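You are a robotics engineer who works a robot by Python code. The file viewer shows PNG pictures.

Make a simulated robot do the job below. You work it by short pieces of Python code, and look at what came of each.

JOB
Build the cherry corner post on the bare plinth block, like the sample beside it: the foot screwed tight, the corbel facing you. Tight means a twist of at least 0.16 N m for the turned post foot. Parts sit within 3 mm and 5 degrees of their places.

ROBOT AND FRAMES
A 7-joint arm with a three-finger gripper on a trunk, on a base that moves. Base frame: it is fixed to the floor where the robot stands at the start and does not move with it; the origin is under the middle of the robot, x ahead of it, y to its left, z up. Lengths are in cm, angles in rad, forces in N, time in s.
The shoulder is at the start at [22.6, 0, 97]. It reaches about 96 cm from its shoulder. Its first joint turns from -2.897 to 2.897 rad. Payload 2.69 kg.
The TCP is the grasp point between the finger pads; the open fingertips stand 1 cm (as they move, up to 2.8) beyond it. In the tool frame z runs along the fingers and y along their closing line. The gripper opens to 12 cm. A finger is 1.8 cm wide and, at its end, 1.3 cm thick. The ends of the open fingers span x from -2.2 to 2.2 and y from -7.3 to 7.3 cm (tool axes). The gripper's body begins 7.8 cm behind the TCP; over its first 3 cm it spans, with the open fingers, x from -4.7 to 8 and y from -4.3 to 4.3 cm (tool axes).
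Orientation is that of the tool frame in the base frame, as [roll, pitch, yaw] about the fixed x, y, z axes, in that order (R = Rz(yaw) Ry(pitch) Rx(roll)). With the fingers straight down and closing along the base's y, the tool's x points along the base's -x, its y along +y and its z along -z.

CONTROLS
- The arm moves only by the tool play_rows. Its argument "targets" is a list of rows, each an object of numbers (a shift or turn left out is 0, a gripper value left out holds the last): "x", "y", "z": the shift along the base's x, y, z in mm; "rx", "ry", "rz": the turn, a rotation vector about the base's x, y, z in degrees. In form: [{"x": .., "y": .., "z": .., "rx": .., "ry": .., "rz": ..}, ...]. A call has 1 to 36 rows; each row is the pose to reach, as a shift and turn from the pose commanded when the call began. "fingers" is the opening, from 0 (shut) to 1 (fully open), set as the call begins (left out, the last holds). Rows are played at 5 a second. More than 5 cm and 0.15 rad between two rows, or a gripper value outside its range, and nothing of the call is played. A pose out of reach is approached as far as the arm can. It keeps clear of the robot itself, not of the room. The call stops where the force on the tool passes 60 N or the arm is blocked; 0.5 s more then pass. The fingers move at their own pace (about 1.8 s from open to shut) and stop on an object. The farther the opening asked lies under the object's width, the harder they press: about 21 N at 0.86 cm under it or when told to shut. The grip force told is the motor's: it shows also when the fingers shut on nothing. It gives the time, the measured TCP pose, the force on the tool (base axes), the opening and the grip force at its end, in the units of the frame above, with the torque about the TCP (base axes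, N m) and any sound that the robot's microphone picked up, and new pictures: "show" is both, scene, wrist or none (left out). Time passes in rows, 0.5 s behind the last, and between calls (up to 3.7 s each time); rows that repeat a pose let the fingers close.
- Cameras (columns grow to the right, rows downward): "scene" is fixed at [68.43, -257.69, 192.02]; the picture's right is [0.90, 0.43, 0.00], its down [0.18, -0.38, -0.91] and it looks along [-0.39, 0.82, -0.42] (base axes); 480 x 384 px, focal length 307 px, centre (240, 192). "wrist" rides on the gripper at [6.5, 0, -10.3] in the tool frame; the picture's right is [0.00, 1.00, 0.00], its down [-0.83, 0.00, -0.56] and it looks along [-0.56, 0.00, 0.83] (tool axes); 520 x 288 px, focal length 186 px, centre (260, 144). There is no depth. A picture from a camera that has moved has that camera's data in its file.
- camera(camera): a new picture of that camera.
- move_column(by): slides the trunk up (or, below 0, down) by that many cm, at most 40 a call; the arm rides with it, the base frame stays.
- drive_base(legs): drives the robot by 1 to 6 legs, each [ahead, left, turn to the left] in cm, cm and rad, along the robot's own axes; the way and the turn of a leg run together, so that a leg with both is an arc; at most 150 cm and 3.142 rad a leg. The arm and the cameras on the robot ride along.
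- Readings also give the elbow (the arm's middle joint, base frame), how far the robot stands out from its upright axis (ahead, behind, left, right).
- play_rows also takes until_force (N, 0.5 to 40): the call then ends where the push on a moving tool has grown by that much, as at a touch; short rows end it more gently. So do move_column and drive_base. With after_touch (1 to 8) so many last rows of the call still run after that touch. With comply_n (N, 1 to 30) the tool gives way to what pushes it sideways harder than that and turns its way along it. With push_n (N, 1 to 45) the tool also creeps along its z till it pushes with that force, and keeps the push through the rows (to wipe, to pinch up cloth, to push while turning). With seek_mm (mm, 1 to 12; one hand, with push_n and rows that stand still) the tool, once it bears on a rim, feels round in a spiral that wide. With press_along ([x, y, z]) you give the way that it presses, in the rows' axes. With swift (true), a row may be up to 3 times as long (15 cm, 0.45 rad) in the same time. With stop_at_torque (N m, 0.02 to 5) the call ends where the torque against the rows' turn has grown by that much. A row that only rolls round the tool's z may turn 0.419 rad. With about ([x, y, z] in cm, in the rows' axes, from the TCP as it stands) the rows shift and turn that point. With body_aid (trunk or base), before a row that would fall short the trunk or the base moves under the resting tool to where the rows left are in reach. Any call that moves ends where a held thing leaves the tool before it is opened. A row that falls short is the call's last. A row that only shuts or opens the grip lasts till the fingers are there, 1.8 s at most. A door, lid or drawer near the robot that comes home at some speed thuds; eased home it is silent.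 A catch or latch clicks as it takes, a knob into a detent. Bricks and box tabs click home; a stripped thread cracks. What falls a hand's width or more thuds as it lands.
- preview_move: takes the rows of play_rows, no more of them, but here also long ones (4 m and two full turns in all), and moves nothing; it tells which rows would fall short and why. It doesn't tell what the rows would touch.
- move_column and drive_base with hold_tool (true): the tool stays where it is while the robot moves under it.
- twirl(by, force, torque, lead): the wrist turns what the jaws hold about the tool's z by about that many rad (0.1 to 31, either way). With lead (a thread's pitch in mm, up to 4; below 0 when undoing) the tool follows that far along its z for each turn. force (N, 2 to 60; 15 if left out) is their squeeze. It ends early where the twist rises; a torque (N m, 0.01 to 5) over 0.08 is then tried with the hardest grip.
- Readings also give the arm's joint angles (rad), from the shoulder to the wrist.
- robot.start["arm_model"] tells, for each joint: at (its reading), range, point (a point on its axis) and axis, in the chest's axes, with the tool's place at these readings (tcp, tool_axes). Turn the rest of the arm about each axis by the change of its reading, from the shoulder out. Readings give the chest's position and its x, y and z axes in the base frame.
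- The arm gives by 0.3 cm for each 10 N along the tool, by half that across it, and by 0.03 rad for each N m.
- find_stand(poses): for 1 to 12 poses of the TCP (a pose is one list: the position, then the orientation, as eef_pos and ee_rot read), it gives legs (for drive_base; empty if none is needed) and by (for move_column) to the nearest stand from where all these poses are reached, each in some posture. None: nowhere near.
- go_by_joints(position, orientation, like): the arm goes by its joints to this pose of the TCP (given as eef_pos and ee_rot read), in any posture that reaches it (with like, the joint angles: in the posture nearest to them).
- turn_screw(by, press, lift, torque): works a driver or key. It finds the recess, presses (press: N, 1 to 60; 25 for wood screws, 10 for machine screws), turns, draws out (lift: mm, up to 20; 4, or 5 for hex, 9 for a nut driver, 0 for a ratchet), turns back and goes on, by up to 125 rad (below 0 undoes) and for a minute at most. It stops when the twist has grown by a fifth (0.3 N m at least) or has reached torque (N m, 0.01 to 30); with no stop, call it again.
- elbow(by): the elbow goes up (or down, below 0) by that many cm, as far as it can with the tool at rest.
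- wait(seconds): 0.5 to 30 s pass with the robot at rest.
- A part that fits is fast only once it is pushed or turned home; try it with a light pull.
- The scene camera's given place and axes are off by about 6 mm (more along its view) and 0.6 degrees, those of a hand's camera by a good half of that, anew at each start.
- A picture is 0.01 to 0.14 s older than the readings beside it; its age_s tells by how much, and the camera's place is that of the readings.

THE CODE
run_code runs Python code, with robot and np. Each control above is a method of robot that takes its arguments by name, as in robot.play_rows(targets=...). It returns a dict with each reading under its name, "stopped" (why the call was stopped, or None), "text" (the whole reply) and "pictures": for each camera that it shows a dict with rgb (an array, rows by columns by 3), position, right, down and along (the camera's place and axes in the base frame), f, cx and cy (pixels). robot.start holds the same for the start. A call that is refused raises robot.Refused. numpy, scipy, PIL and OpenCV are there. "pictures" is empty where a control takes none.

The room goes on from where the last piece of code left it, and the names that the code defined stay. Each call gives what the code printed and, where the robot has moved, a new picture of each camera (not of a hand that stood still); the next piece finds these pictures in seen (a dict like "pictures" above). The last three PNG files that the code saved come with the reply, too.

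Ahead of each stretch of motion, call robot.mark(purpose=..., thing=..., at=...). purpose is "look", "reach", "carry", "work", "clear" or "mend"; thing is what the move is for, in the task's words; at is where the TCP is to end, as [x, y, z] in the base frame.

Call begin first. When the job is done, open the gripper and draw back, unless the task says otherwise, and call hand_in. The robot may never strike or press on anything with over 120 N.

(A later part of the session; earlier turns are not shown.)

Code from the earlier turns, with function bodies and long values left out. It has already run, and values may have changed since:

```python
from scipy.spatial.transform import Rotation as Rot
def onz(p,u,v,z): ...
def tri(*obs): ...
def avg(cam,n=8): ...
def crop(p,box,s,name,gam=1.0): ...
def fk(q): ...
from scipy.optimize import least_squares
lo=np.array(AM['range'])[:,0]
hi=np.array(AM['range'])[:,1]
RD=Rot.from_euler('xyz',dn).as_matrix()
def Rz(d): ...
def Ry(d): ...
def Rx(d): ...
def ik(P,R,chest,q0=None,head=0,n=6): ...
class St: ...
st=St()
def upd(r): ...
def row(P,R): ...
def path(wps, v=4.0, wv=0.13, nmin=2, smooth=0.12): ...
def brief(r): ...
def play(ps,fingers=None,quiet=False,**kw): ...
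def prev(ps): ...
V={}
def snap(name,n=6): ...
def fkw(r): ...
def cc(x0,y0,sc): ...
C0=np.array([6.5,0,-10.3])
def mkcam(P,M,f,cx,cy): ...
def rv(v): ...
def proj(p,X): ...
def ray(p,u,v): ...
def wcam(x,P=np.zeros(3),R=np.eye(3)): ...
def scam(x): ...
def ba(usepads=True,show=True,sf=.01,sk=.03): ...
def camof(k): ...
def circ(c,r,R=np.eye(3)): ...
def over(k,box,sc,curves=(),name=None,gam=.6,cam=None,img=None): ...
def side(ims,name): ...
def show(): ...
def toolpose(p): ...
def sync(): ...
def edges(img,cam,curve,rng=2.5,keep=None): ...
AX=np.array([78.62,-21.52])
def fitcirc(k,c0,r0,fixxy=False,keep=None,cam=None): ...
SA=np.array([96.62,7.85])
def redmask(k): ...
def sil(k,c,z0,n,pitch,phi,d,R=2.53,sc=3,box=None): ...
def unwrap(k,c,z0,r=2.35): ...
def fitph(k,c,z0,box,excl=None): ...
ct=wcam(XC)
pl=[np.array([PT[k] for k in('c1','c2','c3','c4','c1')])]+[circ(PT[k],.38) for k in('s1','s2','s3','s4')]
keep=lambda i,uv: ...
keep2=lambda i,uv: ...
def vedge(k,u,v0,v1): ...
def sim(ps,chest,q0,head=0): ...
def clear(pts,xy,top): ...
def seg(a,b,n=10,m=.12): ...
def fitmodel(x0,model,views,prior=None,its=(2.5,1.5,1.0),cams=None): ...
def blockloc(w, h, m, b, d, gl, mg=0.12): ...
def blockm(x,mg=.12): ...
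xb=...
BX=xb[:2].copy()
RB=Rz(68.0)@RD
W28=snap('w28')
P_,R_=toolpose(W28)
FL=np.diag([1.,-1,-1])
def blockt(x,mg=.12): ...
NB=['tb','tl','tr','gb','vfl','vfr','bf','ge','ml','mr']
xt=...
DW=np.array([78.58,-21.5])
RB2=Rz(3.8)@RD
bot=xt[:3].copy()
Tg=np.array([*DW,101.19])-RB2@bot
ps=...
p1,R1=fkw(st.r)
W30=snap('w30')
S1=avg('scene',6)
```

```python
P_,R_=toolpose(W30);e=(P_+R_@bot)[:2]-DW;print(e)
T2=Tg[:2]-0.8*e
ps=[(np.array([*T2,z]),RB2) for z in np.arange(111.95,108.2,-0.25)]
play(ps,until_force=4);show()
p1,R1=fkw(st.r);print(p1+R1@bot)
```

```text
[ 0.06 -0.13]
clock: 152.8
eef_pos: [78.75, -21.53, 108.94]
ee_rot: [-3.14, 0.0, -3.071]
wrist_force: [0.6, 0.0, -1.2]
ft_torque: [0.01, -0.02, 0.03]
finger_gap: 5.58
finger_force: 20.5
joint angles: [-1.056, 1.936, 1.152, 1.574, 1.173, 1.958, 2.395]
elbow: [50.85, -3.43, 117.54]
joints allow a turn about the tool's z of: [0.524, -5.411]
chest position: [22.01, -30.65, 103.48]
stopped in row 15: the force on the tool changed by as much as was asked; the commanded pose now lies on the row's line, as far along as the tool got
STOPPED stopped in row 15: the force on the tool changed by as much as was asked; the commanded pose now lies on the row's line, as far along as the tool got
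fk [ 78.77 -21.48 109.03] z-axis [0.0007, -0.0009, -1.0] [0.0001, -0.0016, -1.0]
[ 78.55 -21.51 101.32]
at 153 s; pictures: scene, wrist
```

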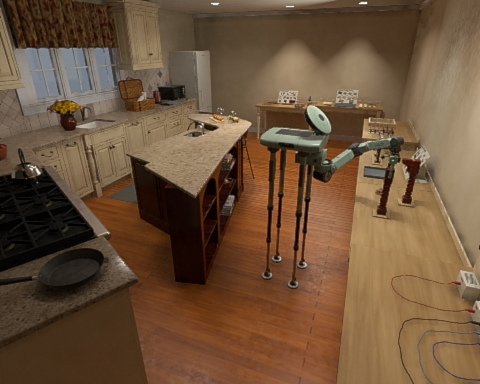

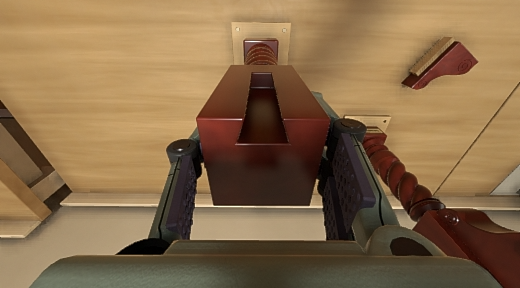

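```python
robot.mark(purpose="work",thing="grooved top block",at=Tg.round(1).tolist())
r=robot.play_rows(targets=[{"z":z} for z in(-3.5,-7,-7,-7)]);upd(r);brief(r);show()
W31=snap('w31')
x=fitmodel(xt,blockt,{'w31':NB},prior=[.2,.2,.5,.5,.5,1]+[.001]*6,cams={'w31':ct},its=(4,2.5,1.5,1));print(x.round(3).tolist())
P_,R_=toolpose(W31);Rb=R_@rv(np.radians(x[3:6]))@FL;print(P_+R_@x[:3],np.degrees(np.arctan2(Rb[1,0],Rb[0,0]))%360,Rb[:,2].round(4).tolist())
sb_=list(blockm([*SA,101.15,184,*xt[6:]],0).values())
over('w31',(160,0,520,288),4,pl+sb_,'a.png')
```

```text
clock: 153.6
eef_pos: [78.72, -21.55, 108.91]
ee_rot: [3.141, 0.003, -3.073]
wrist_force: [1.3, 0.1, 13.9]
mean force: [1.14, 0.25, 13.47]
ft_torque: [0.04, -0.03, -0.03]
finger_gap: 5.58
finger_force: 21.2
joint angles: [-1.058, 1.934, 1.152, 1.578, 1.176, 1.955, 2.393]
elbow: [50.85, -3.43, 117.54]
joints allow a turn about the tool's z of: [0.524, -5.411]
chest position: [21.91, -30.66, 103.39]
fk [ 78.69 -21.46 108.89] z-axis [0.0045, -0.0002, -1.0] [0.003, 0.0008, -1.0]
rms 0.3 med 0.14
[0.23, -0.021, 7.706, -0.024, 0.03, -0.153, 5.482, 10.936, 1.517, 2.2, 1.275, 7.984]
[ 78.5  -21.51 101.18] 184.25261761407006 [-0.0036, -0.0003, 1.0]
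at 154 s; pictures: scene, wrist, a.png
```

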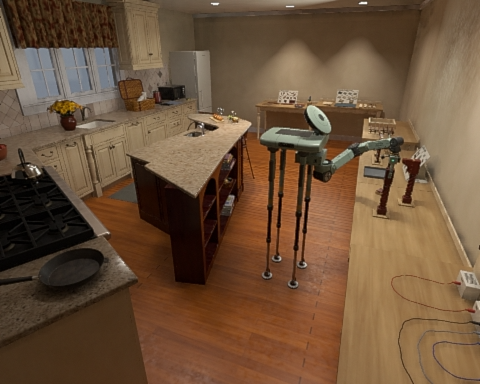

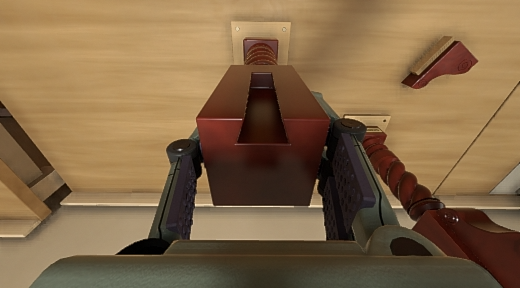

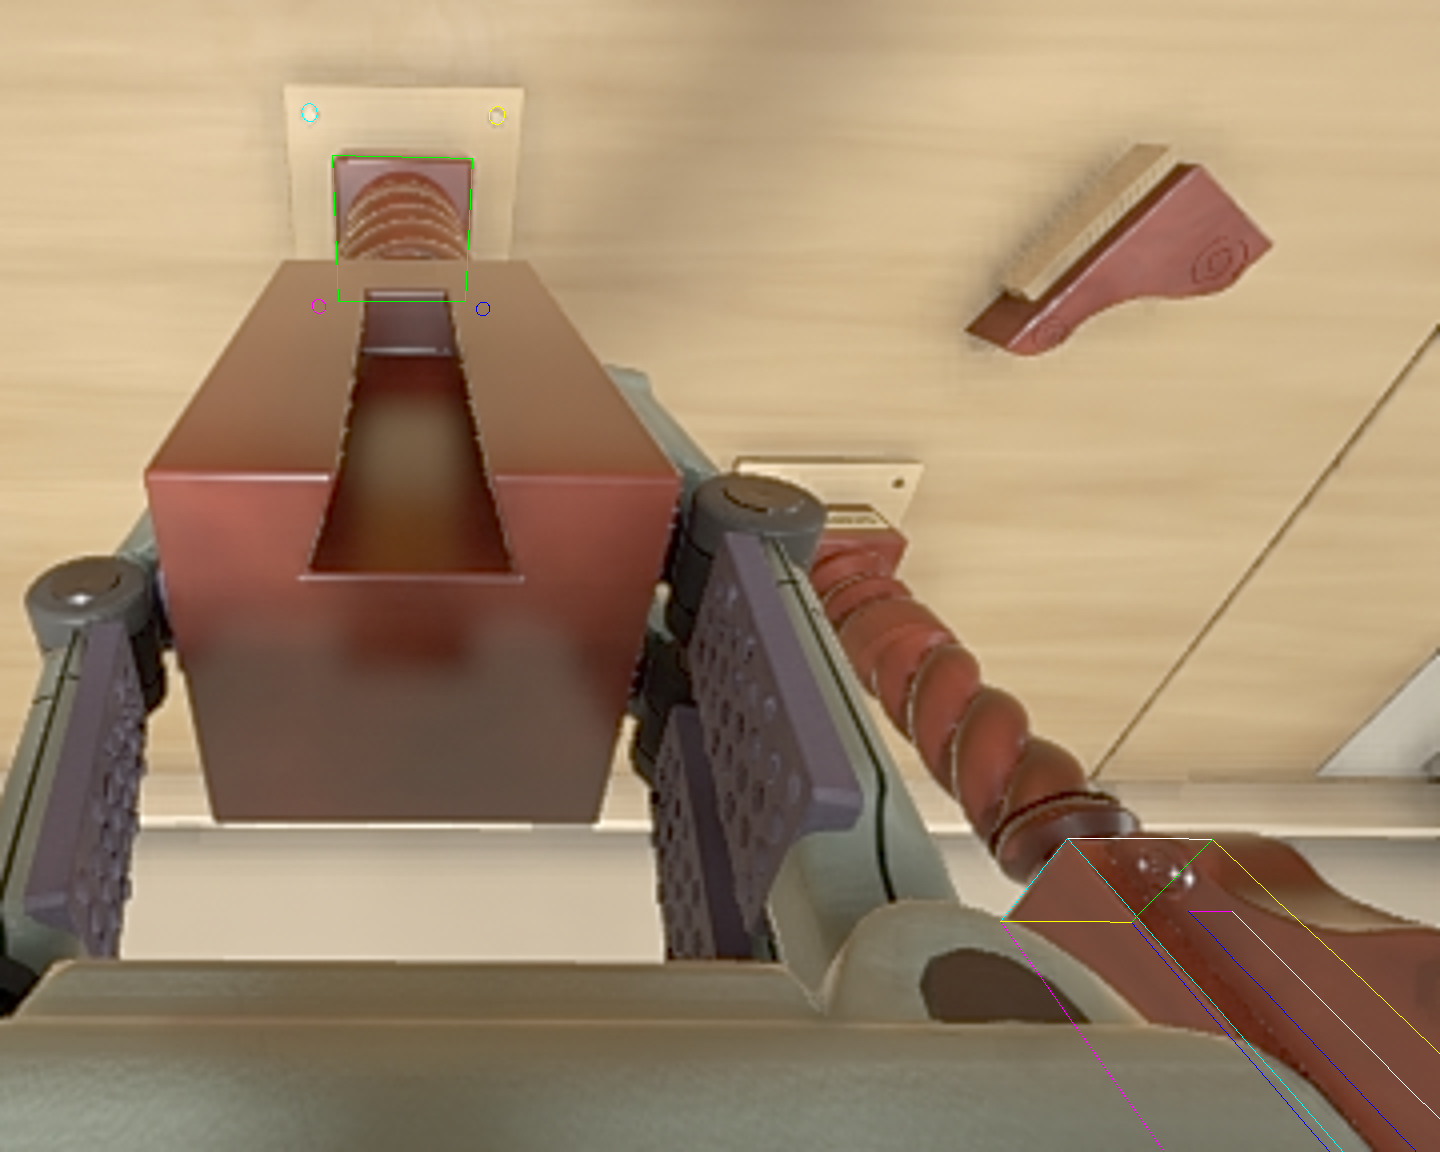

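```python
side([over('w15',(50,85,190,185),9,gam=.6)],'a.png')
side([over('w13',(190,120,260,180),10,gam=.6),over('w16',(415,50,520,125),8,gam=.6)],'b.png')
```

```text
at 154 s; pictures: a.png, b.png
```

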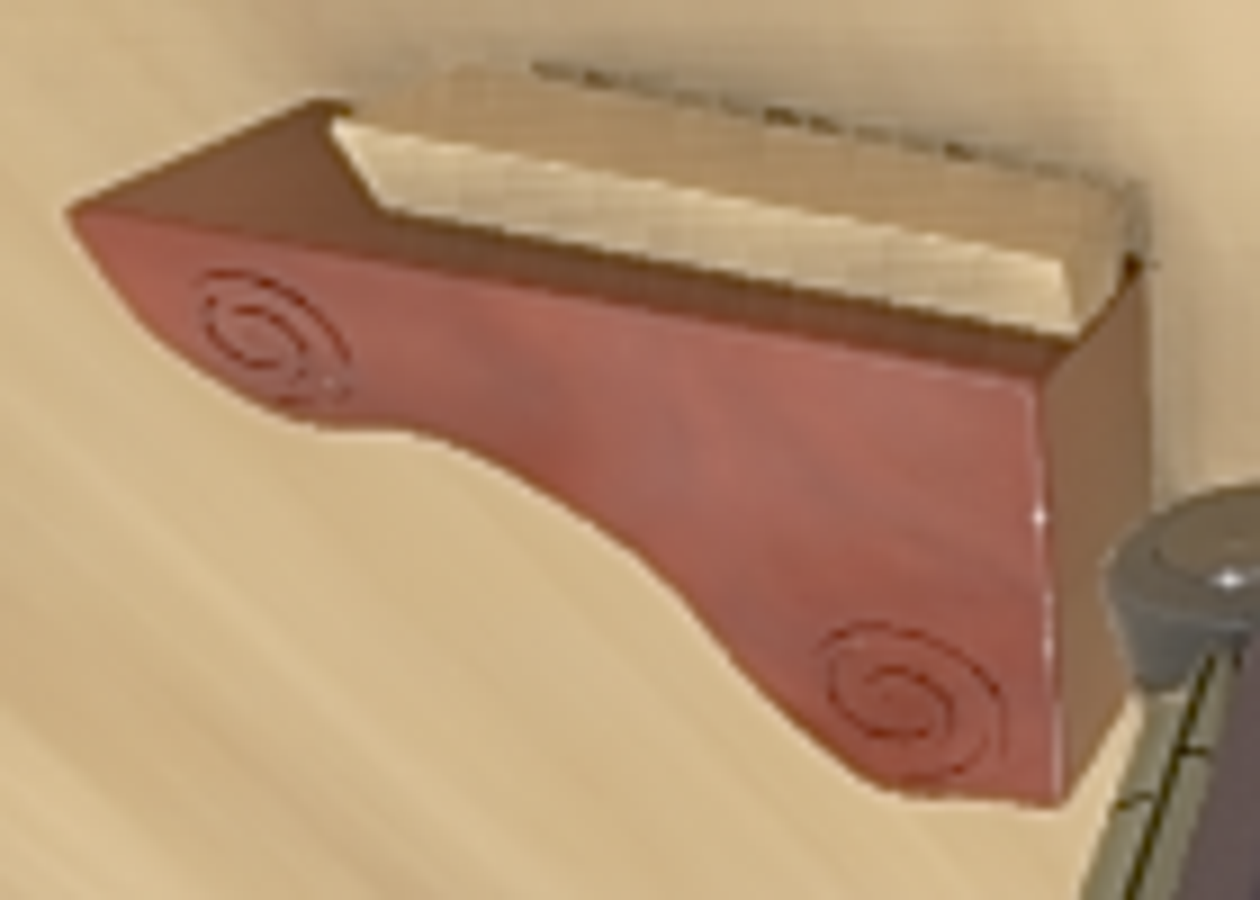

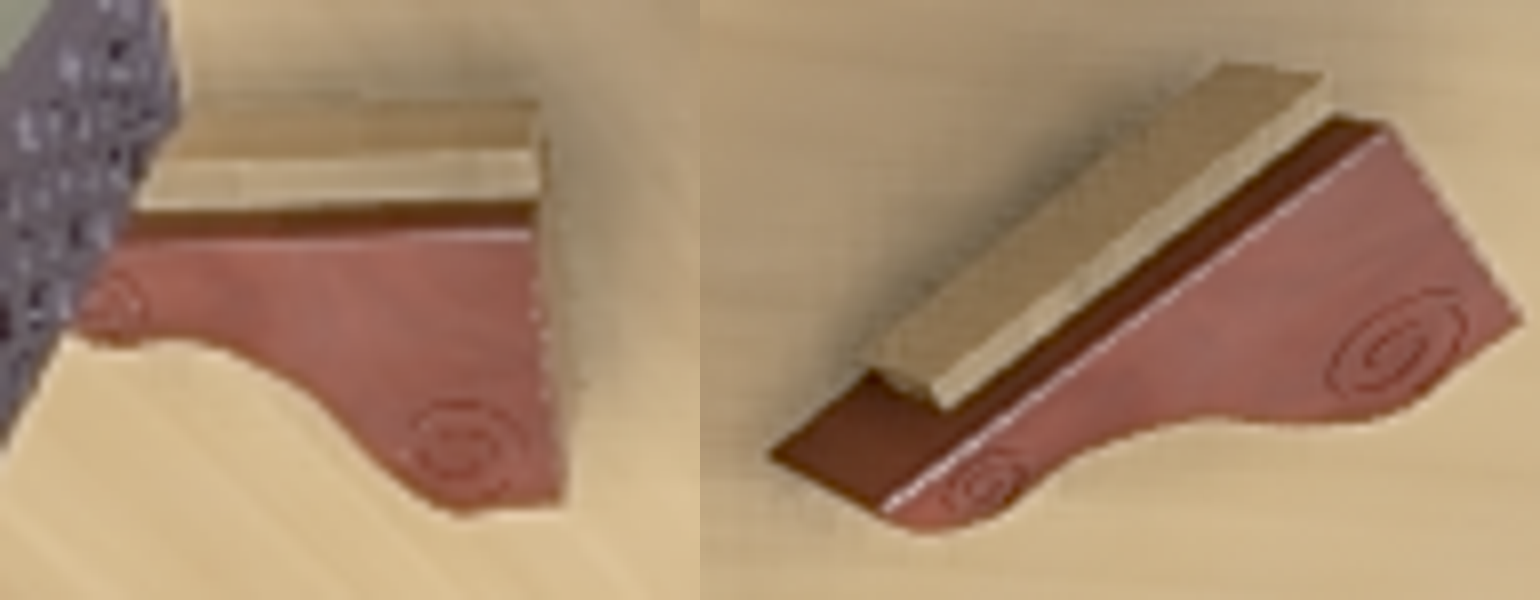

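```python
k15=cc(50,85,9);k13=cc(190,120,10);k16=cc(415-700/8,50,8);k12=cc(410,110,10)
CO={'tipU':[('w15',k15(63,208)),('w16',k16(877,515)),('w12',k12(265,632))],
'tipD':[('w15',k15(322,97)),('w16',k16(767,456)),('w12',k12(115,502))],
'backU':[('w15',k15(1036,380)),('w16',k16(1388,122)),('w12',k12(1038,297)),('w13',k13(538,228))],
'noseU':[('w15',k15(1060,808)),('w16',k16(1526,320)),('w12',k12(1072,565)),('w13',k13(563,508))],
'tTopU':[('w15',k15(1062,262)),('w16',k16(1328,75)),('w12',k12(975,214)),('w13',k13(538,148))],
'tBotU':[('w15',k15(330,120)),('w16',k16(927,385)),('w12',k12(372,482))],
'tTopD':[('w16',k16(1225,62)),('w12',k12(828,144)),('w13',k13(540,100))],
'rTopU':[('w15',k15(1074,335)),('w16',k16(1337,113)),('w12',k12(950,257)),('w13',k13(540,198))],
'rBotU':[('w15',k15(380,209)),('w16',k16(946,411)),('w12',k12(384,515))]}
CP={}
for n,l in CO.items():
    CP[n],e=tri(*[(camof(k),*uv) for k,uv in l]);print(n,CP[n],e)
u=CP['backU']-CP['tipU'];u[2]=0;u/=np.linalg.norm(u);n_=np.array([u[1],-u[0],0]);print(np.degrees(np.arctan2(u[1],u[0])),np.degrees(np.arctan2(*(CP['noseU']-CP['backU'])[1::-1])))
RC=np.array([n_,u,[0,0,1]]).T
for n in CP: print(n,RC.T@(CP[n]-CP['backU']))
for uv in[(110,280),(150,335),(220,385),(310,427),(410,432),(520,478),(640,555),(740,670),(830,755),(880,790),(920,800),(990,803)]:
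    print(RC.T@(onz(camof('w15'),*k15(*uv),CP['backU'][2])-CP['backU']))
```

```text
tipU [82.16 12.34 77.69] [0.02, 0.06, 0.06]
tipD [82.17 12.39 74.03] [0.09, 0.04, 0.1]
backU [72.72 17.08 77.62] [0.08, 0.13, 0.14, 0.15]
noseU [75.95 23.38 77.68] [0.06, 0.11, 0.1, 0.09]
tTopU [72.1  15.98 76.84] [0.06, 0.09, 0.13, 0.15]
tBotU [79.31 12.29 76.86] [0.02, 0.08, 0.06]
tTopD [72.17 16.09 74.64] [0.08, 0.07, 0.02]
rTopU [72.74 17.09 76.5 ] [0.1, 0.04, 0.09, 0.12]
rBotU [79.82 13.4  76.63] [0.03, 0.1, 0.1]
153.31009837433115 62.84487570060065
tipU [  0.   -10.56   0.06]
tipD [  0.05 -10.55  -3.59]
backU [0. 0. 0.]
noseU [ 7.08 -0.06  0.05]
tTopU [-1.26  0.06 -0.78]
tBotU [-1.33 -8.04 -0.77]
tTopD [-1.14  0.04 -2.99]
rTopU [ 0.01 -0.02 -1.12]
rBotU [-0.1  -8.   -0.99]
[  0.89 -10.4    0.  ]
[  1.57 -10.19   0.  ]
[ 2.13 -9.6   0.  ]
[ 2.53 -8.72  0.  ]
[ 2.34 -7.55  0.  ]
[ 2.76 -6.38  0.  ]
[ 3.68 -5.14  0.  ]
[ 5.39 -4.18  0.  ]
[ 6.71 -3.18  0.  ]
[ 7.25 -2.57  0.  ]
[ 7.33 -2.04  0.  ]
[ 7.17 -1.07  0.  ]
at 154 s; pictures: none, as the robot has not moved
```

```python
ua=153.1;uC=Rz(ua)@[1,0,0];nC=Rz(ua-90)@[1,0,0]
G=CP['backU']+nC*1.3-uC*5.28;G[2]=76.05;RG=Rz(ua-90)@RD;print(G,RG)
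RI=Rz(4)@np.array([[1,0,0],[0,0,1],[0,-1,0.]]).T;print(RI,np.linalg.det(RI))
PI=np.array([74.5,-21.5,115.5])
def corbpath(): return [([*G[:2],84],RG),([68,0,103],Rz(-45)@Rx(45)@RI@np.eye(3)),(PI+[-5,0,1],RI),(PI,RI),(PI-[0,0,8.7],RI)]
print((Rz(-45)@Rx(45)@RI).round(2))
sv=(st.cp.copy(),st.cR.copy())
for bx,by in[(9,-5),(9,5),(9,15),(14,-5),(14,5),(14,15)]:
    ch=np.array([bx+12.6,by,103.35]);st.cp=np.array([69.5+bx-9.3,-21.5+by+30.6,110]);st.cR=RB2
    ps=path([([*G[:2],86],RG),(G,RG)]+corbpath(),v=5,wv=.2);o=sim(ps,ch,st.q)
    Q=np.array([a[0] for a in o]);print((bx,by),'err',round(max(a[1] for a in o),2),'margin',np.minimum(Q-lo,hi-Q)[3:].min(0),'post',min(clear(a[2],AX,112.2) for a in o),'sample',min(clear(a[2],np.array([88,7.2]),112.2) for a in o),'end',Q[-1],o[-1][2][3])
st.cp,st.cR=sv
```

```text
[78.02 15.85 76.05] [[-0.45 -0.89 -0.  ]
 [-0.89  0.45  0.  ]
 [ 0.    0.   -1.  ]]
[[ 1.    0.    0.07]
 [ 0.07  0.   -1.  ]
 [ 0.    1.    0.  ]] 1.0000000000000002
[[ 0.74 -0.5  -0.45]
 [-0.67 -0.5  -0.55]
 [ 0.05  0.71 -0.71]]
(9, -5) err 0.01 margin [1.5  0.18 0.92 0.42 1.35 0.19 1.07] post 24.2 sample 9.4 end [-1.22  1.66  1.53  2.1  -0.11  0.62  0.02] [ 47.19  27.46 106.75]
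(9, 5) err 0.01 margin [1.61 0.21 0.89 0.39 1.37 0.31 1.24] post 24.2 sample 9.4 end [-0.98  1.6   1.49  2.11  0.07  0.37 -0.15] [ 54.43  33.03 104.65]
(9, 15) err 0.01 margin [1.7  0.23 0.87 0.45 1.4  0.35 1.35] post 24.2 sample 9.4 end [-0.72  1.6   1.49  2.05  0.26  0.18 -0.33] [ 60.98  36.07 104.55]
(14, -5) err 0.01 margin [1.38 0.16 0.93 0.27 1.34 0.24 1.11] post 24.2 sample 9.4 end [-1.33  1.68  1.52  2.26 -0.16  0.57  0.05] [ 48.66  28.86 107.39]
(14, 5) err 0.01 margin [1.54 0.19 0.9  0.24 1.36 0.33 1.27] post 24.2 sample 9.4 end [-1.06  1.61  1.49  2.28  0.04  0.28 -0.13] [ 57.31  34.6  105.2 ]
(14, 15) err 0.01 margin [1.64 0.21 0.87 0.3  1.39 0.37 1.4 ] post 24.2 sample 9.4 end [-0.76  1.63  1.5   2.21  0.25  0.06 -0.35] [ 65.    37.27 105.8 ]
at 154 s; pictures: none, as the robot has not moved
```

```python
robot.mark(purpose="clear",thing="grooved top block",at=[69,-22.2,110.5])
r=robot.play_rows(targets=[{"z":3},{"z":5.5},{"z":6}],fingers=1.0);upd(r);brief(r);show();sync()
W32=snap('w32')
play(path([([69,-22.2,110.5],RB2)],v=3.5),quiet=True);show()
W33=snap('w33')
BD=[5.482,10.936,1.6,2.2,1.275,7.984]
def blockw(x,mg=.12):
    R=rv(np.radians([x[3],x[4],0]))@Rz(x[5]);return {k:v@R.T+x[:3] for k,v in blockloc(*BD,mg=mg).items()}
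xw=fitmodel([78.55,-21.5,101.18,0,0,184],blockw,{'w32':['tb','tl','tr','vfl','vfr','bf'],'w33':['tl','tr','vfl','vfr','bf']},prior=[.3,.3,.1,.5,.5,3]);print(xw.round(3).tolist())
over('w33',(0,0,520,288),3,list(blockw(xw,0).values()),'a.png')
robot.mark(purpose="reach",thing="corbel",at=G.round(1).tolist())
r=robot.drive_base(legs=[[0,27,0]]);upd(r);sync();brief(r)
W34=snap('w34');over('w34',(0,0,520,288),3,pl,'b.png')
```

```text
clock: 154.7
eef_pos: [78.75, -21.48, 108.78]
ee_rot: [-3.141, 0.004, -3.077]
wrist_force: [0.1, -0.4, -0.5]
ft_torque: [0.03, -0.03, 0.0]
finger_gap: 11.67
finger_force: 0.1
joint angles: [-1.056, 1.932, 1.152, 1.578, 1.178, 1.957, 2.402]
elbow: [50.85, -3.43, 117.54]
joints allow a turn about the tool's z of: [0.524, -5.411]
chest position: [21.93, -30.63, 103.35]
fk [ 78.73 -21.46 108.74] z-axis [0.0023, 0.0008, -1.0] [0.004, -0.0003, -1.0]
fk [ 68.77 -22.22 110.48] z-axis [0.0009, -0.0018, -1.0] [0.003, -0.0004, -1.0]
rms 0.3 med 0.19
[78.505, -21.507, 101.167, -0.007, 0.044, 183.718]
clock: 158.6
eef_pos: [68.91, 5.06, 110.49]
ee_rot: [-3.138, -0.001, -3.073]
wrist_force: [-0.3, -0.6, 1.1]
ft_torque: [-0.03, 0.01, 0.0]
finger_gap: 11.99
finger_force: 0.1
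joint angles: [-1.292, 1.984, 1.011, 1.862, 0.974, 1.929, 2.267]
elbow: [43.85, 26.41, 119.6]
chest position: [22.01, -3.35, 103.35]
at 159 s; pictures: scene, wrist, a.png, b.png
```

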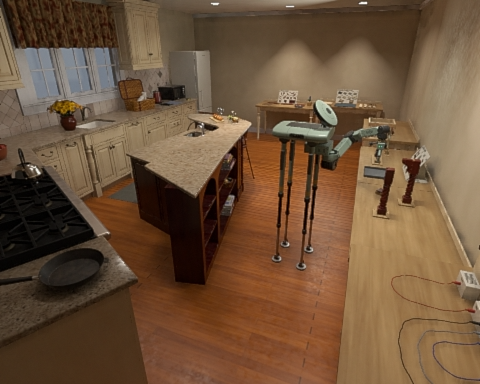

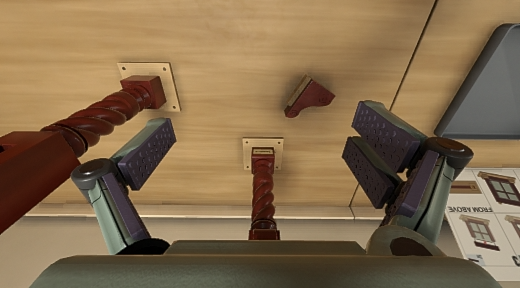

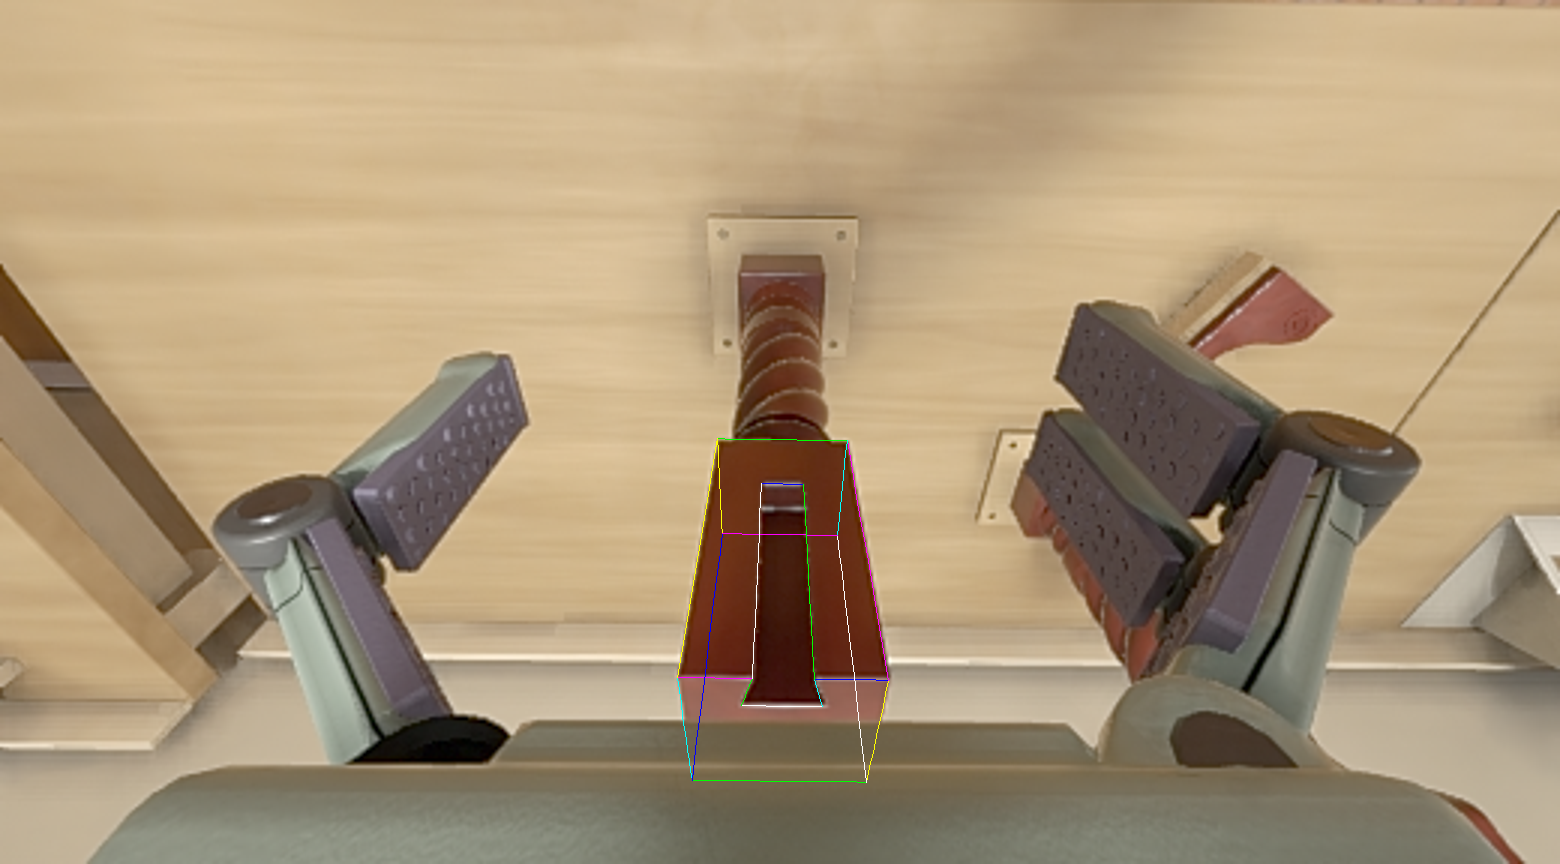

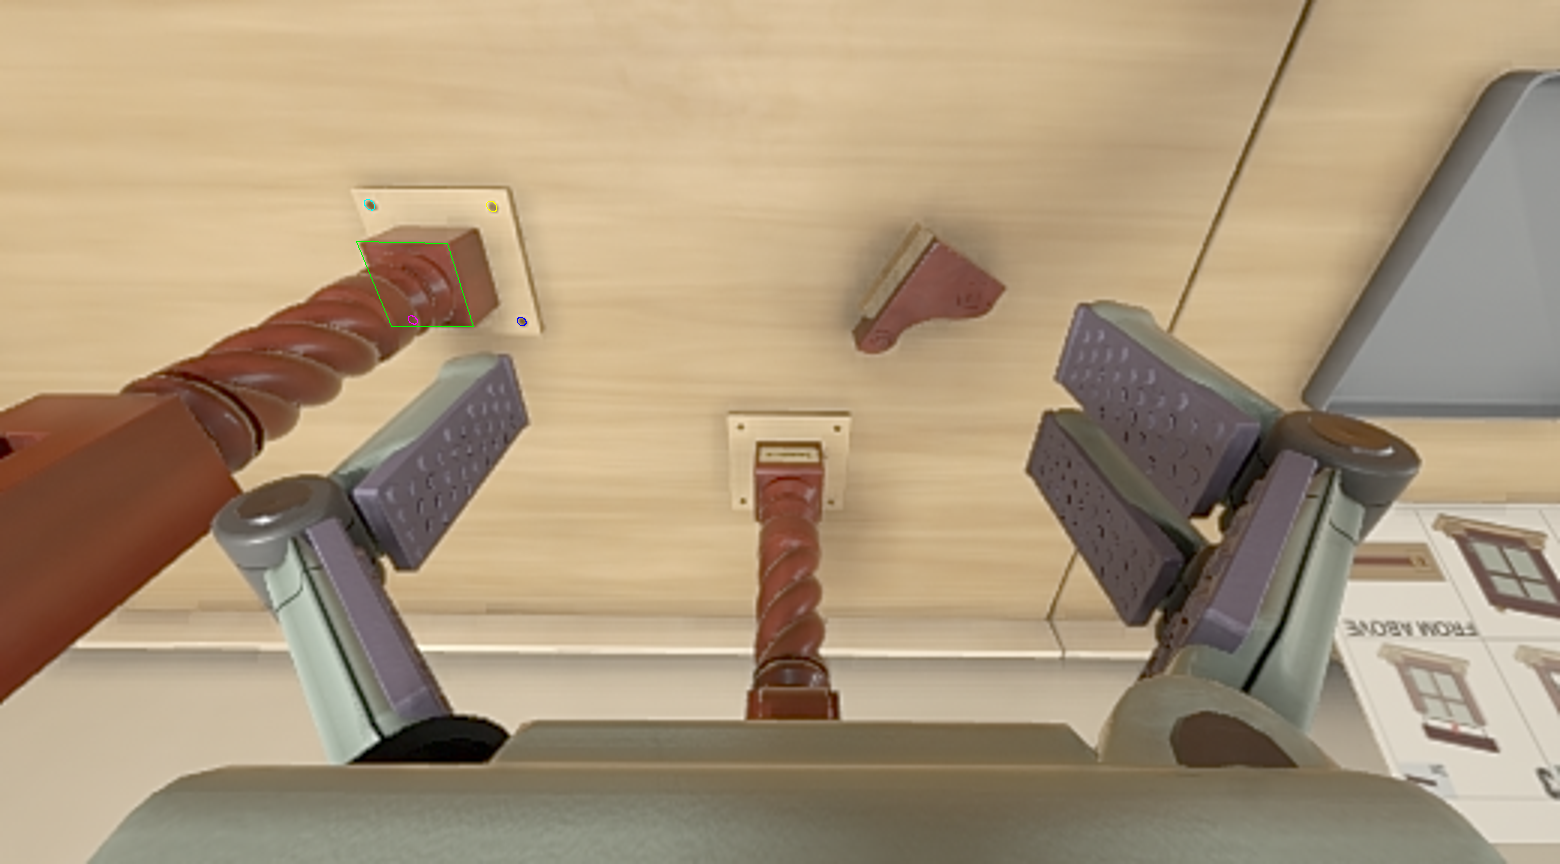

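```python
ps=path([([73.5,14,95],Rz(45)@RD),([*G[:2],83.5],RG),([*G[:2],81],RG)]);prev(ps)
play(ps);show()
W35=snap('w35')
CD=[10.55,7.1,3.62,8.0,1.22,2.1,1.45]
PROF=np.array([[0,-10.55],[.89,-10.4],[1.57,-10.19],[2.13,-9.6],[2.5,-8.72],[2.34,-7.55],[2.76,-6.38],[3.68,-5.14],[5.39,-4.18],[6.71,-3.18],[7.1,-2.57],[7.2,-2.04],[7.1,0]])
def corbloc(L,N,T,tl,td,tb,tr,mg=.12):
    # local: x = out from the post, y = up, z = thickness (mid 0); origin at top of the back face
    S=lambda p,q,n=10:seg(p,q,n,mg);h=T/2
    return dict(backU=S([0,0,h],[0,-L,h]),topU=S([0,0,h],[N,0,h]),tip=S([0,-L,h],[0,-L,-h],6),tailD=S([0,-L,-h],[0,-tl-.7,-h],4),
      tU=S([-td,0,tb/2],[-td,-tl,tb/2]),tD=S([-td,0,-tb/2],[-td,-tl,-tb/2]),rU=S([0,0,tr/2],[0,-tl,tr/2]),
      tend=S([-td,-tl,tb/2],[0,-tl,tr/2],4),ttop=S([-td,0,tb/2],[0,0,tr/2],4),tendb=S([-td,-tl,tb/2],[-td,-tl,-tb/2],4),ttopb=S([-td,0,tb/2],[-td,0,-tb/2],4),btop=S([0,0,h],[0,0,tr/2],3),
      prof=np.c_[PROF,np.full(len(PROF),h)])
def corbw(x,mg=.12):
    R=Rz(x[3]);return {k:v@R.T+x[:3] for k,v in corbloc(*x[4:],mg=mg).items()}
xc=fitmodel([*CP['backU'][:2],75.8,63.1]+CD,corbw,{'w35':['backU','topU','tip','tU','rU','tend'],'w15':['backU','topU','tip','tU','rU','tend'],'w12':['backU','topU','tip','tailD','tU','tD','rU','ttopb'],'w16':['backU','topU','tip','tailD','tU','tD','rU','ttopb']},prior=[1,1,1,3,.3,.01,.3,.3,.3,.3,.3]);print(xc.round(3).tolist())
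over('w35',(130,30,400,200),5,list(corbw(xc,0).values()),'a.png')
```

```text
every row is in reach
clock: 161.4
eef_pos: [77.99, 15.86, 80.87]
ee_rot: [3.141, -0.002, -2.038]
wrist_force: [0.9, 0.7, 0.1]
ft_torque: [-0.02, -0.03, 0.01]
finger_gap: 11.99
finger_force: 0.1
joint angles: [-1.302, 1.698, 1.644, 1.813, 1.464, 1.471, 1.534]
elbow: [45.1, 30.15, 107.65]
joints allow a turn about the tool's z of: [1.396, -4.712]
chest position: [22.07, -3.45, 103.55]
fk [78.12 15.76 81.07] z-axis [-0.0012, 0.0004, -1.0] [-0.0014, -0.0015, -1.0]
rms 0.37 med 0.27
[72.761, 17.014, 75.892, 63.566, 10.51, 7.1, 3.527, 7.967, 1.333, 2.104, 1.188]
at 161 s; pictures: scene, wrist, a.png
```

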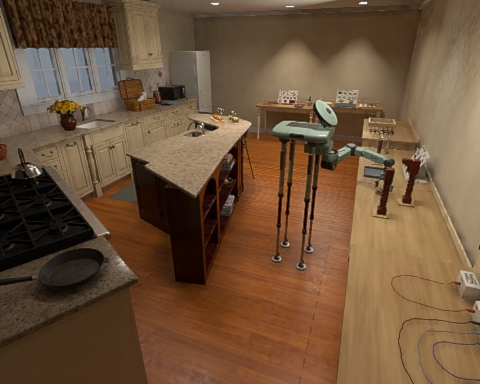

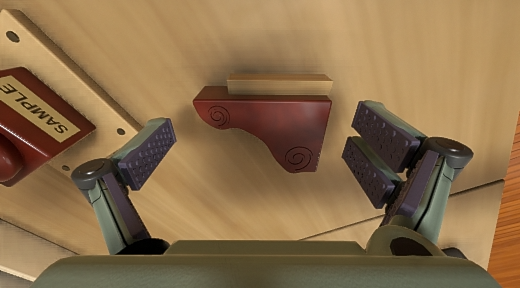

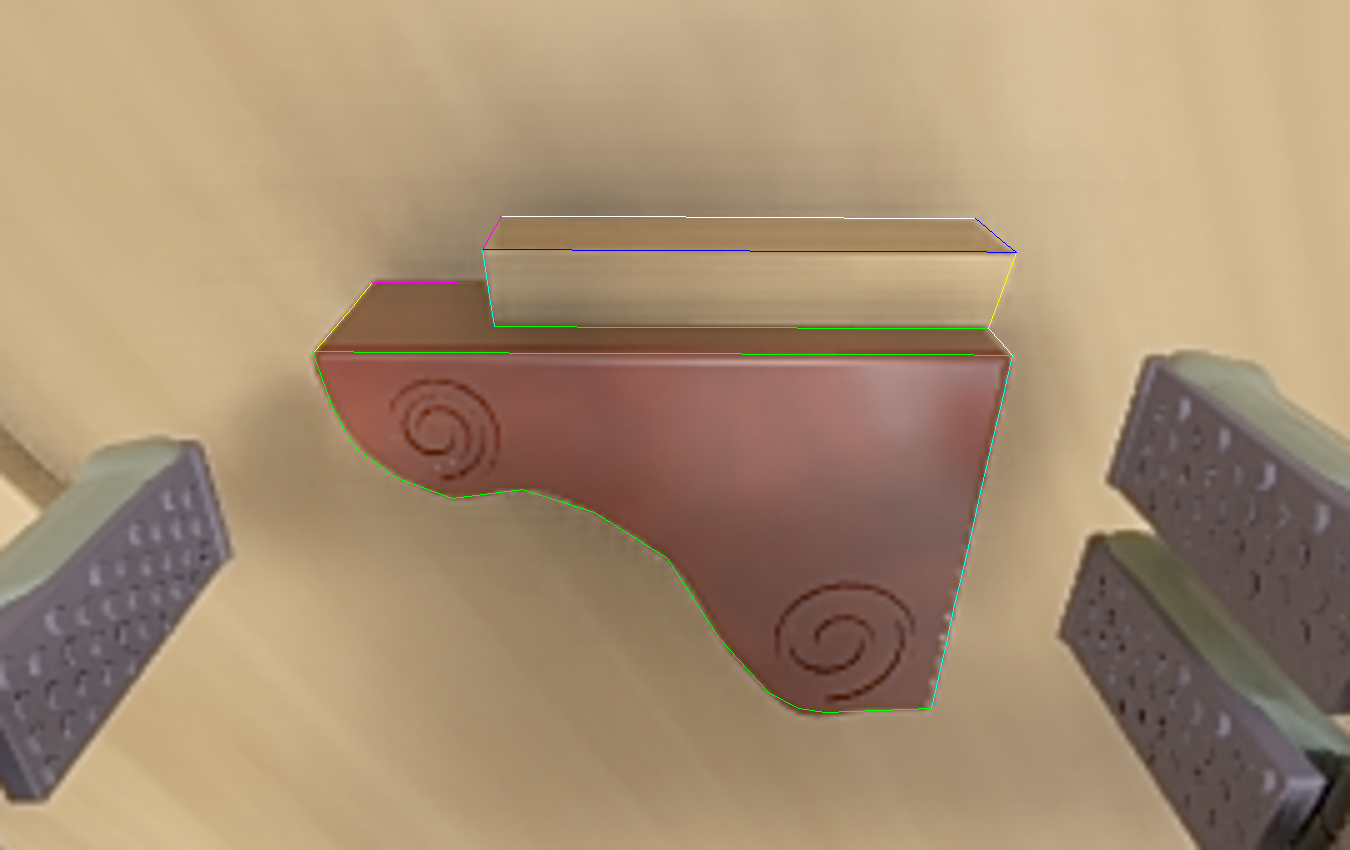

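```python
RG=Rz(63.5)@RD
G=xc[:3]+Rz(63.5)@[1.3,-5.26,0];G[2]=76.15;print(G)
play(path([([*G[:2],79.5],RG),(G,RG)],v=1.8),quiet=True);show()
W36=snap('w36')
P_,R_=toolpose(W36);print(R_.T@(G-P_),st.r['wrist_force'])
if abs(st.r['wrist_force'][2])<3:
    play([(st.cp,RG)]*3,fingers=0.0);show()
W37=snap('w37')
over('w37',(90,50,450,250),4,list(corbw(xc,0).values()),'a.png')
```

```text
[78.05 15.83 76.15]
fk [77.98 15.72 76.38] z-axis [-0.0022, -0.0005, -1.0] [-0.0019, -0.0002, -1.0]
[-0.17 -0.04  0.2 ] [-0.4, -0.3, -0.2]
clock: 163.9
eef_pos: [77.81, 15.66, 76.27]
ee_rot: [3.14, -0.001, -2.03]
wrist_force: [0.0, 0.3, 0.5]
mean force: [0.1, -0.09, 0.01]
ft_torque: [0.03, -0.03, 0.0]
finger_gap: 10.63
finger_force: 20.9
joint angles: [-1.295, 1.641, 1.719, 1.813, 1.536, 1.412, 1.517]
elbow: [45.09, 30.13, 105.47]
joints allow a turn about the tool's z of: [1.396, -4.538]
chest position: [22.07, -3.45, 103.55]
fk [77.98 15.72 76.38] z-axis [-0.0022, -0.0005, -1.0] [-0.0019, -0.0002, -1.0]
at 164 s; pictures: scene, wrist, a.png
```

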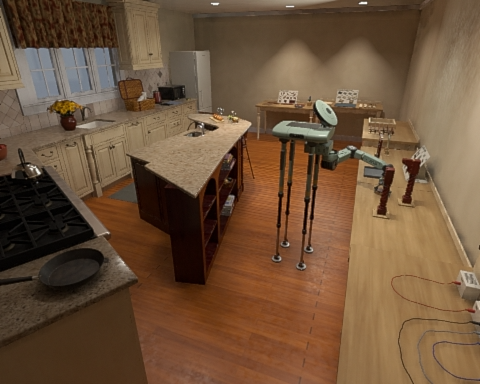

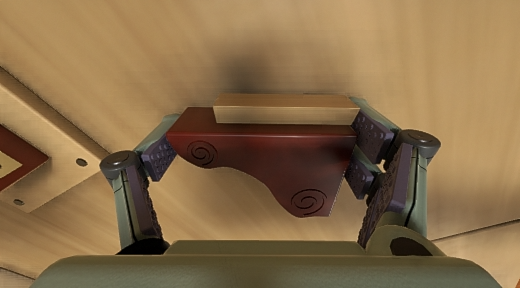

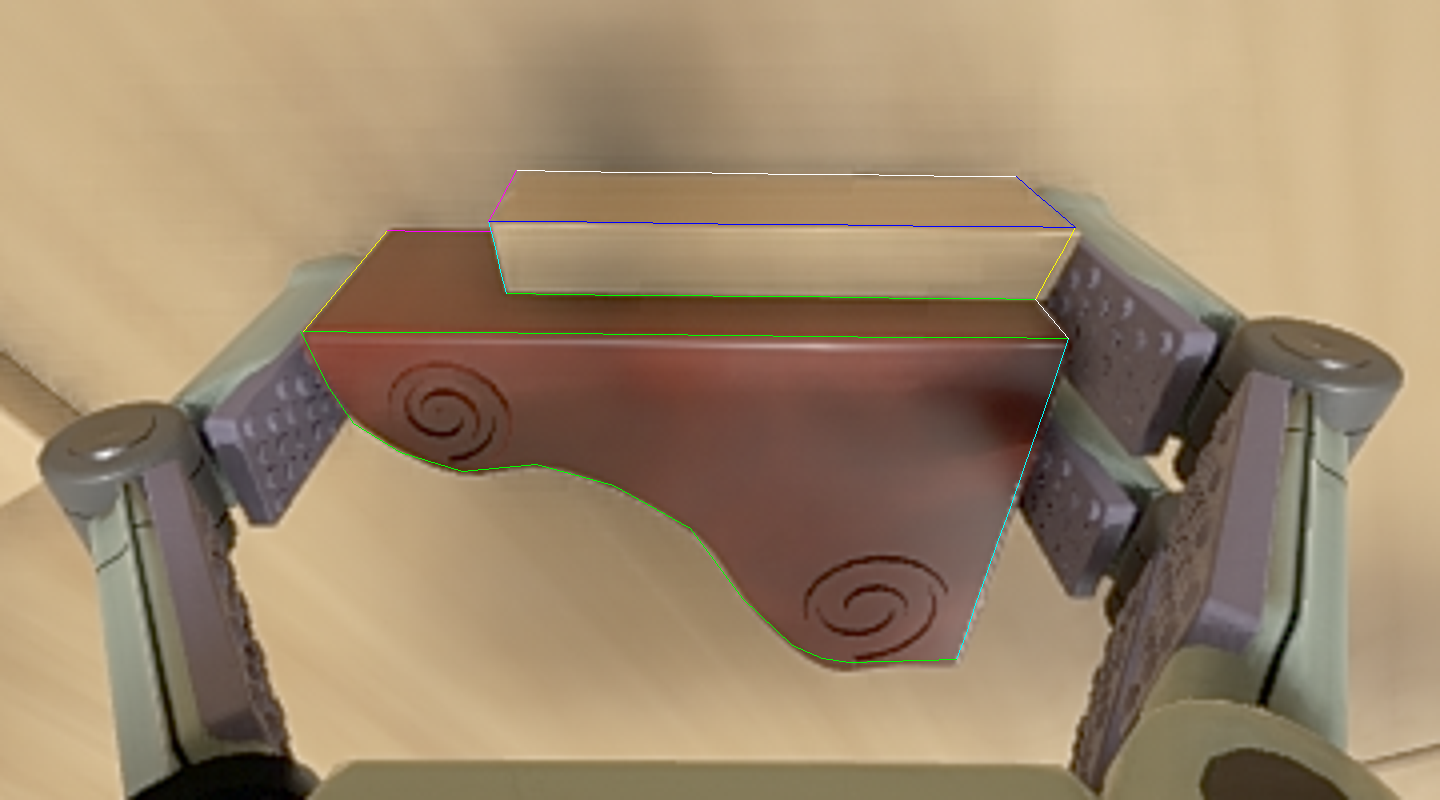

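```python
CT=np.diag([-1.,1,-1])
def corbt(x,mg=.12):
    R=rv(np.radians(x[3:6]))@CT;return {k:v@R.T+x[:3] for k,v in corbloc(*x[6:],mg=mg).items()}
P_,R_=toolpose(W37);o0=R_.T@(xc[:3]-P_)
NC=['backU','topU','tip','tailD','tU','tD','rU','tend','tendb']
xh=fitmodel([*o0,0,0,0,*xc[4:]],corbt,{'w37':NC},prior=[.1,.2,.1,.2,.2,1,.03,.01,.1,.1,.1,.1,.2],cams={'w37':ct});print(xh.round(3).tolist())
Rh=rv(np.radians(xh[3:6]))@CT;oh=xh[:3].copy()
YW=183.9
def corbpose(dz,out=0,yaw=YW,axis=np.array([78.53,-21.5]),lat=0):
    n=Rz(yaw)@[1,0,0];Rw=np.array([n,[0,0,1],np.cross(n,[0,0,1])]).T
    ow=np.array([*axis,112.11+dz])+n*(2.75+.04+out)+Rw[:,2]*lat;R=Rw@Rh.T
    return ow-R@oh,R
print(corbpose(0))
from scipy.spatial.transform import Slerp
Pp,Rp=corbpose(9.0,2.5)
sl=Slerp([0,1],Rot.from_matrix(np.array([RG,Rp])))
ps=path([([77.5,15.7,82],RG),([68,9,100],sl(.35).as_matrix()),([64,-8,115],sl(.8).as_matrix()),([66,-20,116.5],Rp),(Pp,Rp)],v=3.5,wv=.125);print(len(ps));prev(ps)
o=sim(ps,np.array(st.r['chest position']),st.q)
def dbox(p,c,lo_,hi_):
    q=Rz(4).T@(p-[*c,0]);return np.linalg.norm(np.maximum(0,np.maximum(lo_-q,q-hi_)))
for (P,R),(q,e,pts) in zip(ps,o):
    hand=[P+R@[0,0,-z] for z in(8,12,16,20,24)];camp=P+R@C0;cb=[P+R@(oh+Rh@[a,b,c]) for a in(-1.3,7) for b in(0,-10.5) for c in(-1.8,1.8)]
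    f=lambda L,c,l:round(min(dbox(p,c,np.array([l,-2.8,74 if l>-5 else 101]),np.array([2.8,2.8,112.2])) for p in L),1)
    print(P,q,round(e,2),'sample',f(hand,SA,-10),f([camp],SA,-10),'post',f(hand,AX,-2.8),f([camp],AX,-2.8),f(cb,AX,-2.8))
```

```text
rms 0.29 med 0.15
[1.06, 5.215, 0.515, 0.034, 0.211, 0.292, 10.503, 7.1, 3.762, 7.968, 1.312, 2.049, 1.108]
(array([ 74.63, -21.25, 106.9 ]), array([[ 1.  ,  0.01,  0.06],
       [ 0.06,  0.  , -1.  ],
       [-0.01,  1.  ,  0.  ]]))
25
every row is in reach
[77.96 15.81 77.12] [-1.3   1.65  1.71  1.82  1.53  1.42  1.52] 0.0 sample 10.3 17.7 post 34.5 28.9 29.8
[77.71 15.73 79.47] [-1.31  1.68  1.67  1.83  1.49  1.45  1.52] 0.0 sample 10.5 16.2 post 34.4 28.8 29.7
[76.94 15.28 82.61] [-1.32  1.72  1.62  1.84  1.42  1.5   1.5 ] 0.0 sample 10.6 14.4 post 34.1 28.5 29.3
[75.71 14.44 85.38] [-1.31  1.74  1.58  1.8   1.29  1.58  1.44] 0.0 sample 10.5 12.9 post 33.8 28.0 28.7
[74.32 13.46 88.03] [-1.31  1.77  1.54  1.78  1.17  1.65  1.37] 0.0 sample 10.6 12.3 post 33.4 27.6 28.0
[72.92 12.47 90.68] [-1.32  1.79  1.51  1.75  1.06  1.71  1.3 ] 0.0 sample 11.0 12.3 post 33.0 27.3 27.3
[71.52 11.48 93.32] [-1.32  1.82  1.49  1.73  0.94  1.75  1.21] 0.0 sample 11.6 12.5 post 32.6 27.0 26.7
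[70.13 10.5  95.97] [-1.34  1.85  1.47  1.71  0.81  1.79  1.13] 0.0 sample 12.3 12.8 post 32.3 26.9 26.0
[68.8   9.44 98.55] [-1.35  1.87  1.46  1.7   0.69  1.82  1.04] 0.0 sample 13.3 13.1 post 31.9 26.8 25.2
[ 67.87   7.98 100.74] [-1.36  1.89  1.45  1.7   0.58  1.82  0.94] 0.0 sample 13.7 13.1 post 31.1 26.3 24.1
[ 67.32   6.13 102.54] [-1.37  1.9   1.45  1.7   0.47  1.81  0.83] 0.0 sample 13.7 12.9 post 29.9 25.5 22.5
[ 66.87   4.18 104.25] [-1.38  1.91  1.45  1.72  0.36  1.77  0.73] 0.0 sample 13.9 12.8 post 28.7 24.7 20.9
[ 66.41   2.24 105.97] [-1.39  1.92  1.44  1.74  0.26  1.73  0.63] 0.0 sample 14.3 12.9 post 27.4 23.9 19.2
[ 65.95   0.29 107.68] [-1.41  1.93  1.43  1.77  0.17  1.67  0.53] 0.0 sample 14.9 13.2 post 26.1 23.2 17.7
[ 65.49  -1.65 109.4 ] [-1.43  1.93  1.42  1.82  0.08  1.6   0.44] 0.0 sample 15.7 13.7 post 24.9 22.6 16.2
[ 65.04  -3.6  111.12] [-1.46  1.94  1.4   1.87 -0.01  1.51  0.35] 0.0 sample 16.6 14.4 post 23.7 21.9 14.7
[ 64.58  -5.54 112.83] [-1.5   1.94  1.38  1.93 -0.09  1.42  0.27] 0.0 sample 17.7 15.3 post 22.6 21.2 13.5
[ 64.28  -7.67 114.33] [-1.53  1.94  1.35  2.   -0.17  1.31  0.2 ] 0.0 sample 18.9 16.2 post 21.4 20.3 12.1
[ 64.41 -10.31 115.24] [-1.54  1.95  1.34  2.07 -0.24  1.17  0.15] 0.0 sample 19.6 16.9 post 19.6 18.7 10.3
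[ 64.89 -13.36 115.67] [-1.53  1.94  1.33  2.15 -0.31  1.01  0.11] 0.0 sample 20.1 17.7 post 17.3 16.4 8.5
[ 65.41 -16.45 116.06] [-1.5   1.93  1.32  2.23 -0.39  0.84  0.08] 0.0 sample 21.2 18.9 post 15.1 13.9 7.4
[ 66.53 -19.05 116.29] [-1.46  1.91  1.32  2.28 -0.46  0.66  0.06] 0.0 sample 21.9 19.7 post 13.0 11.7 6.7
[ 68.92 -20.64 116.21] [-1.37  1.91  1.35  2.23 -0.46  0.62  0.07] 0.0 sample 19.9 19.1 post 10.4 9.9 4.4
[ 71.19 -21.2  115.99] [-1.3   1.91  1.39  2.17 -0.45  0.62  0.07] 0.0 sample 17.7 18.2 post 8.5 9.1 2.2
[ 72.13 -21.42 115.9 ] [-1.28  1.91  1.4   2.14 -0.44  0.62  0.07] 0.0 sample 16.8 17.9 post 7.7 8.8 1.3
at 164 s; pictures: scene, wrist
```

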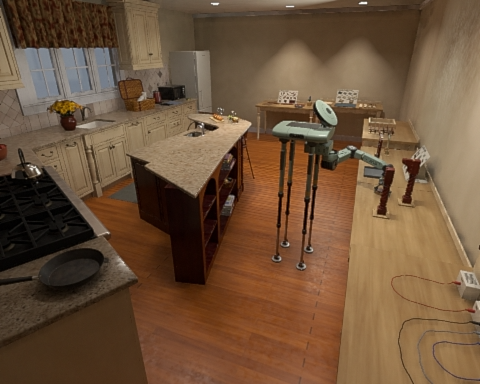

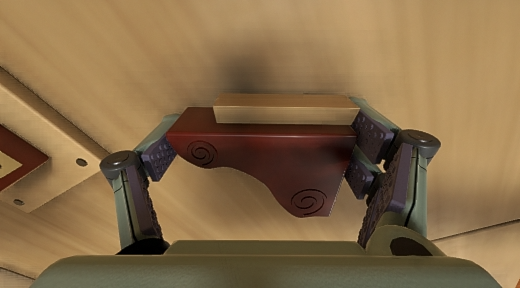

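```python
robot.mark(purpose="carry",thing="corbel",at=corbpose(0)[0].round(1).tolist())
play(ps);show()
W38=snap('w38')
over('w38',(0,0,520,288),3,list(blockw(xw,0).values()),'a.png')
over('w38',(90,50,450,250),4,list(corbt(xh,0).values()),'b.png',cam=ct)
```

```text
clock: 169.4
eef_pos: [72.18, -21.67, 115.98]
ee_rot: [1.571, 0.008, 0.062]
wrist_force: [0.6, 0.4, -1.4]
ft_torque: [-0.01, 0.0, 0.0]
finger_gap: 10.63
finger_force: 20.6
joint angles: [-1.271, 1.906, 1.391, 2.131, -0.419, 0.621, 0.044]
elbow: [45.11, 28.15, 115.75]
joints allow a turn about the tool's z of: [4.189, -0.698]
chest position: [21.94, -3.58, 103.46]
fk [ 72.1  -21.75 116.02] z-axis [0.0627, -0.998, -0.0017] [0.062, -0.9981, -0.0002]
at 169 s; pictures: scene, wrist, a.png, b.png
```

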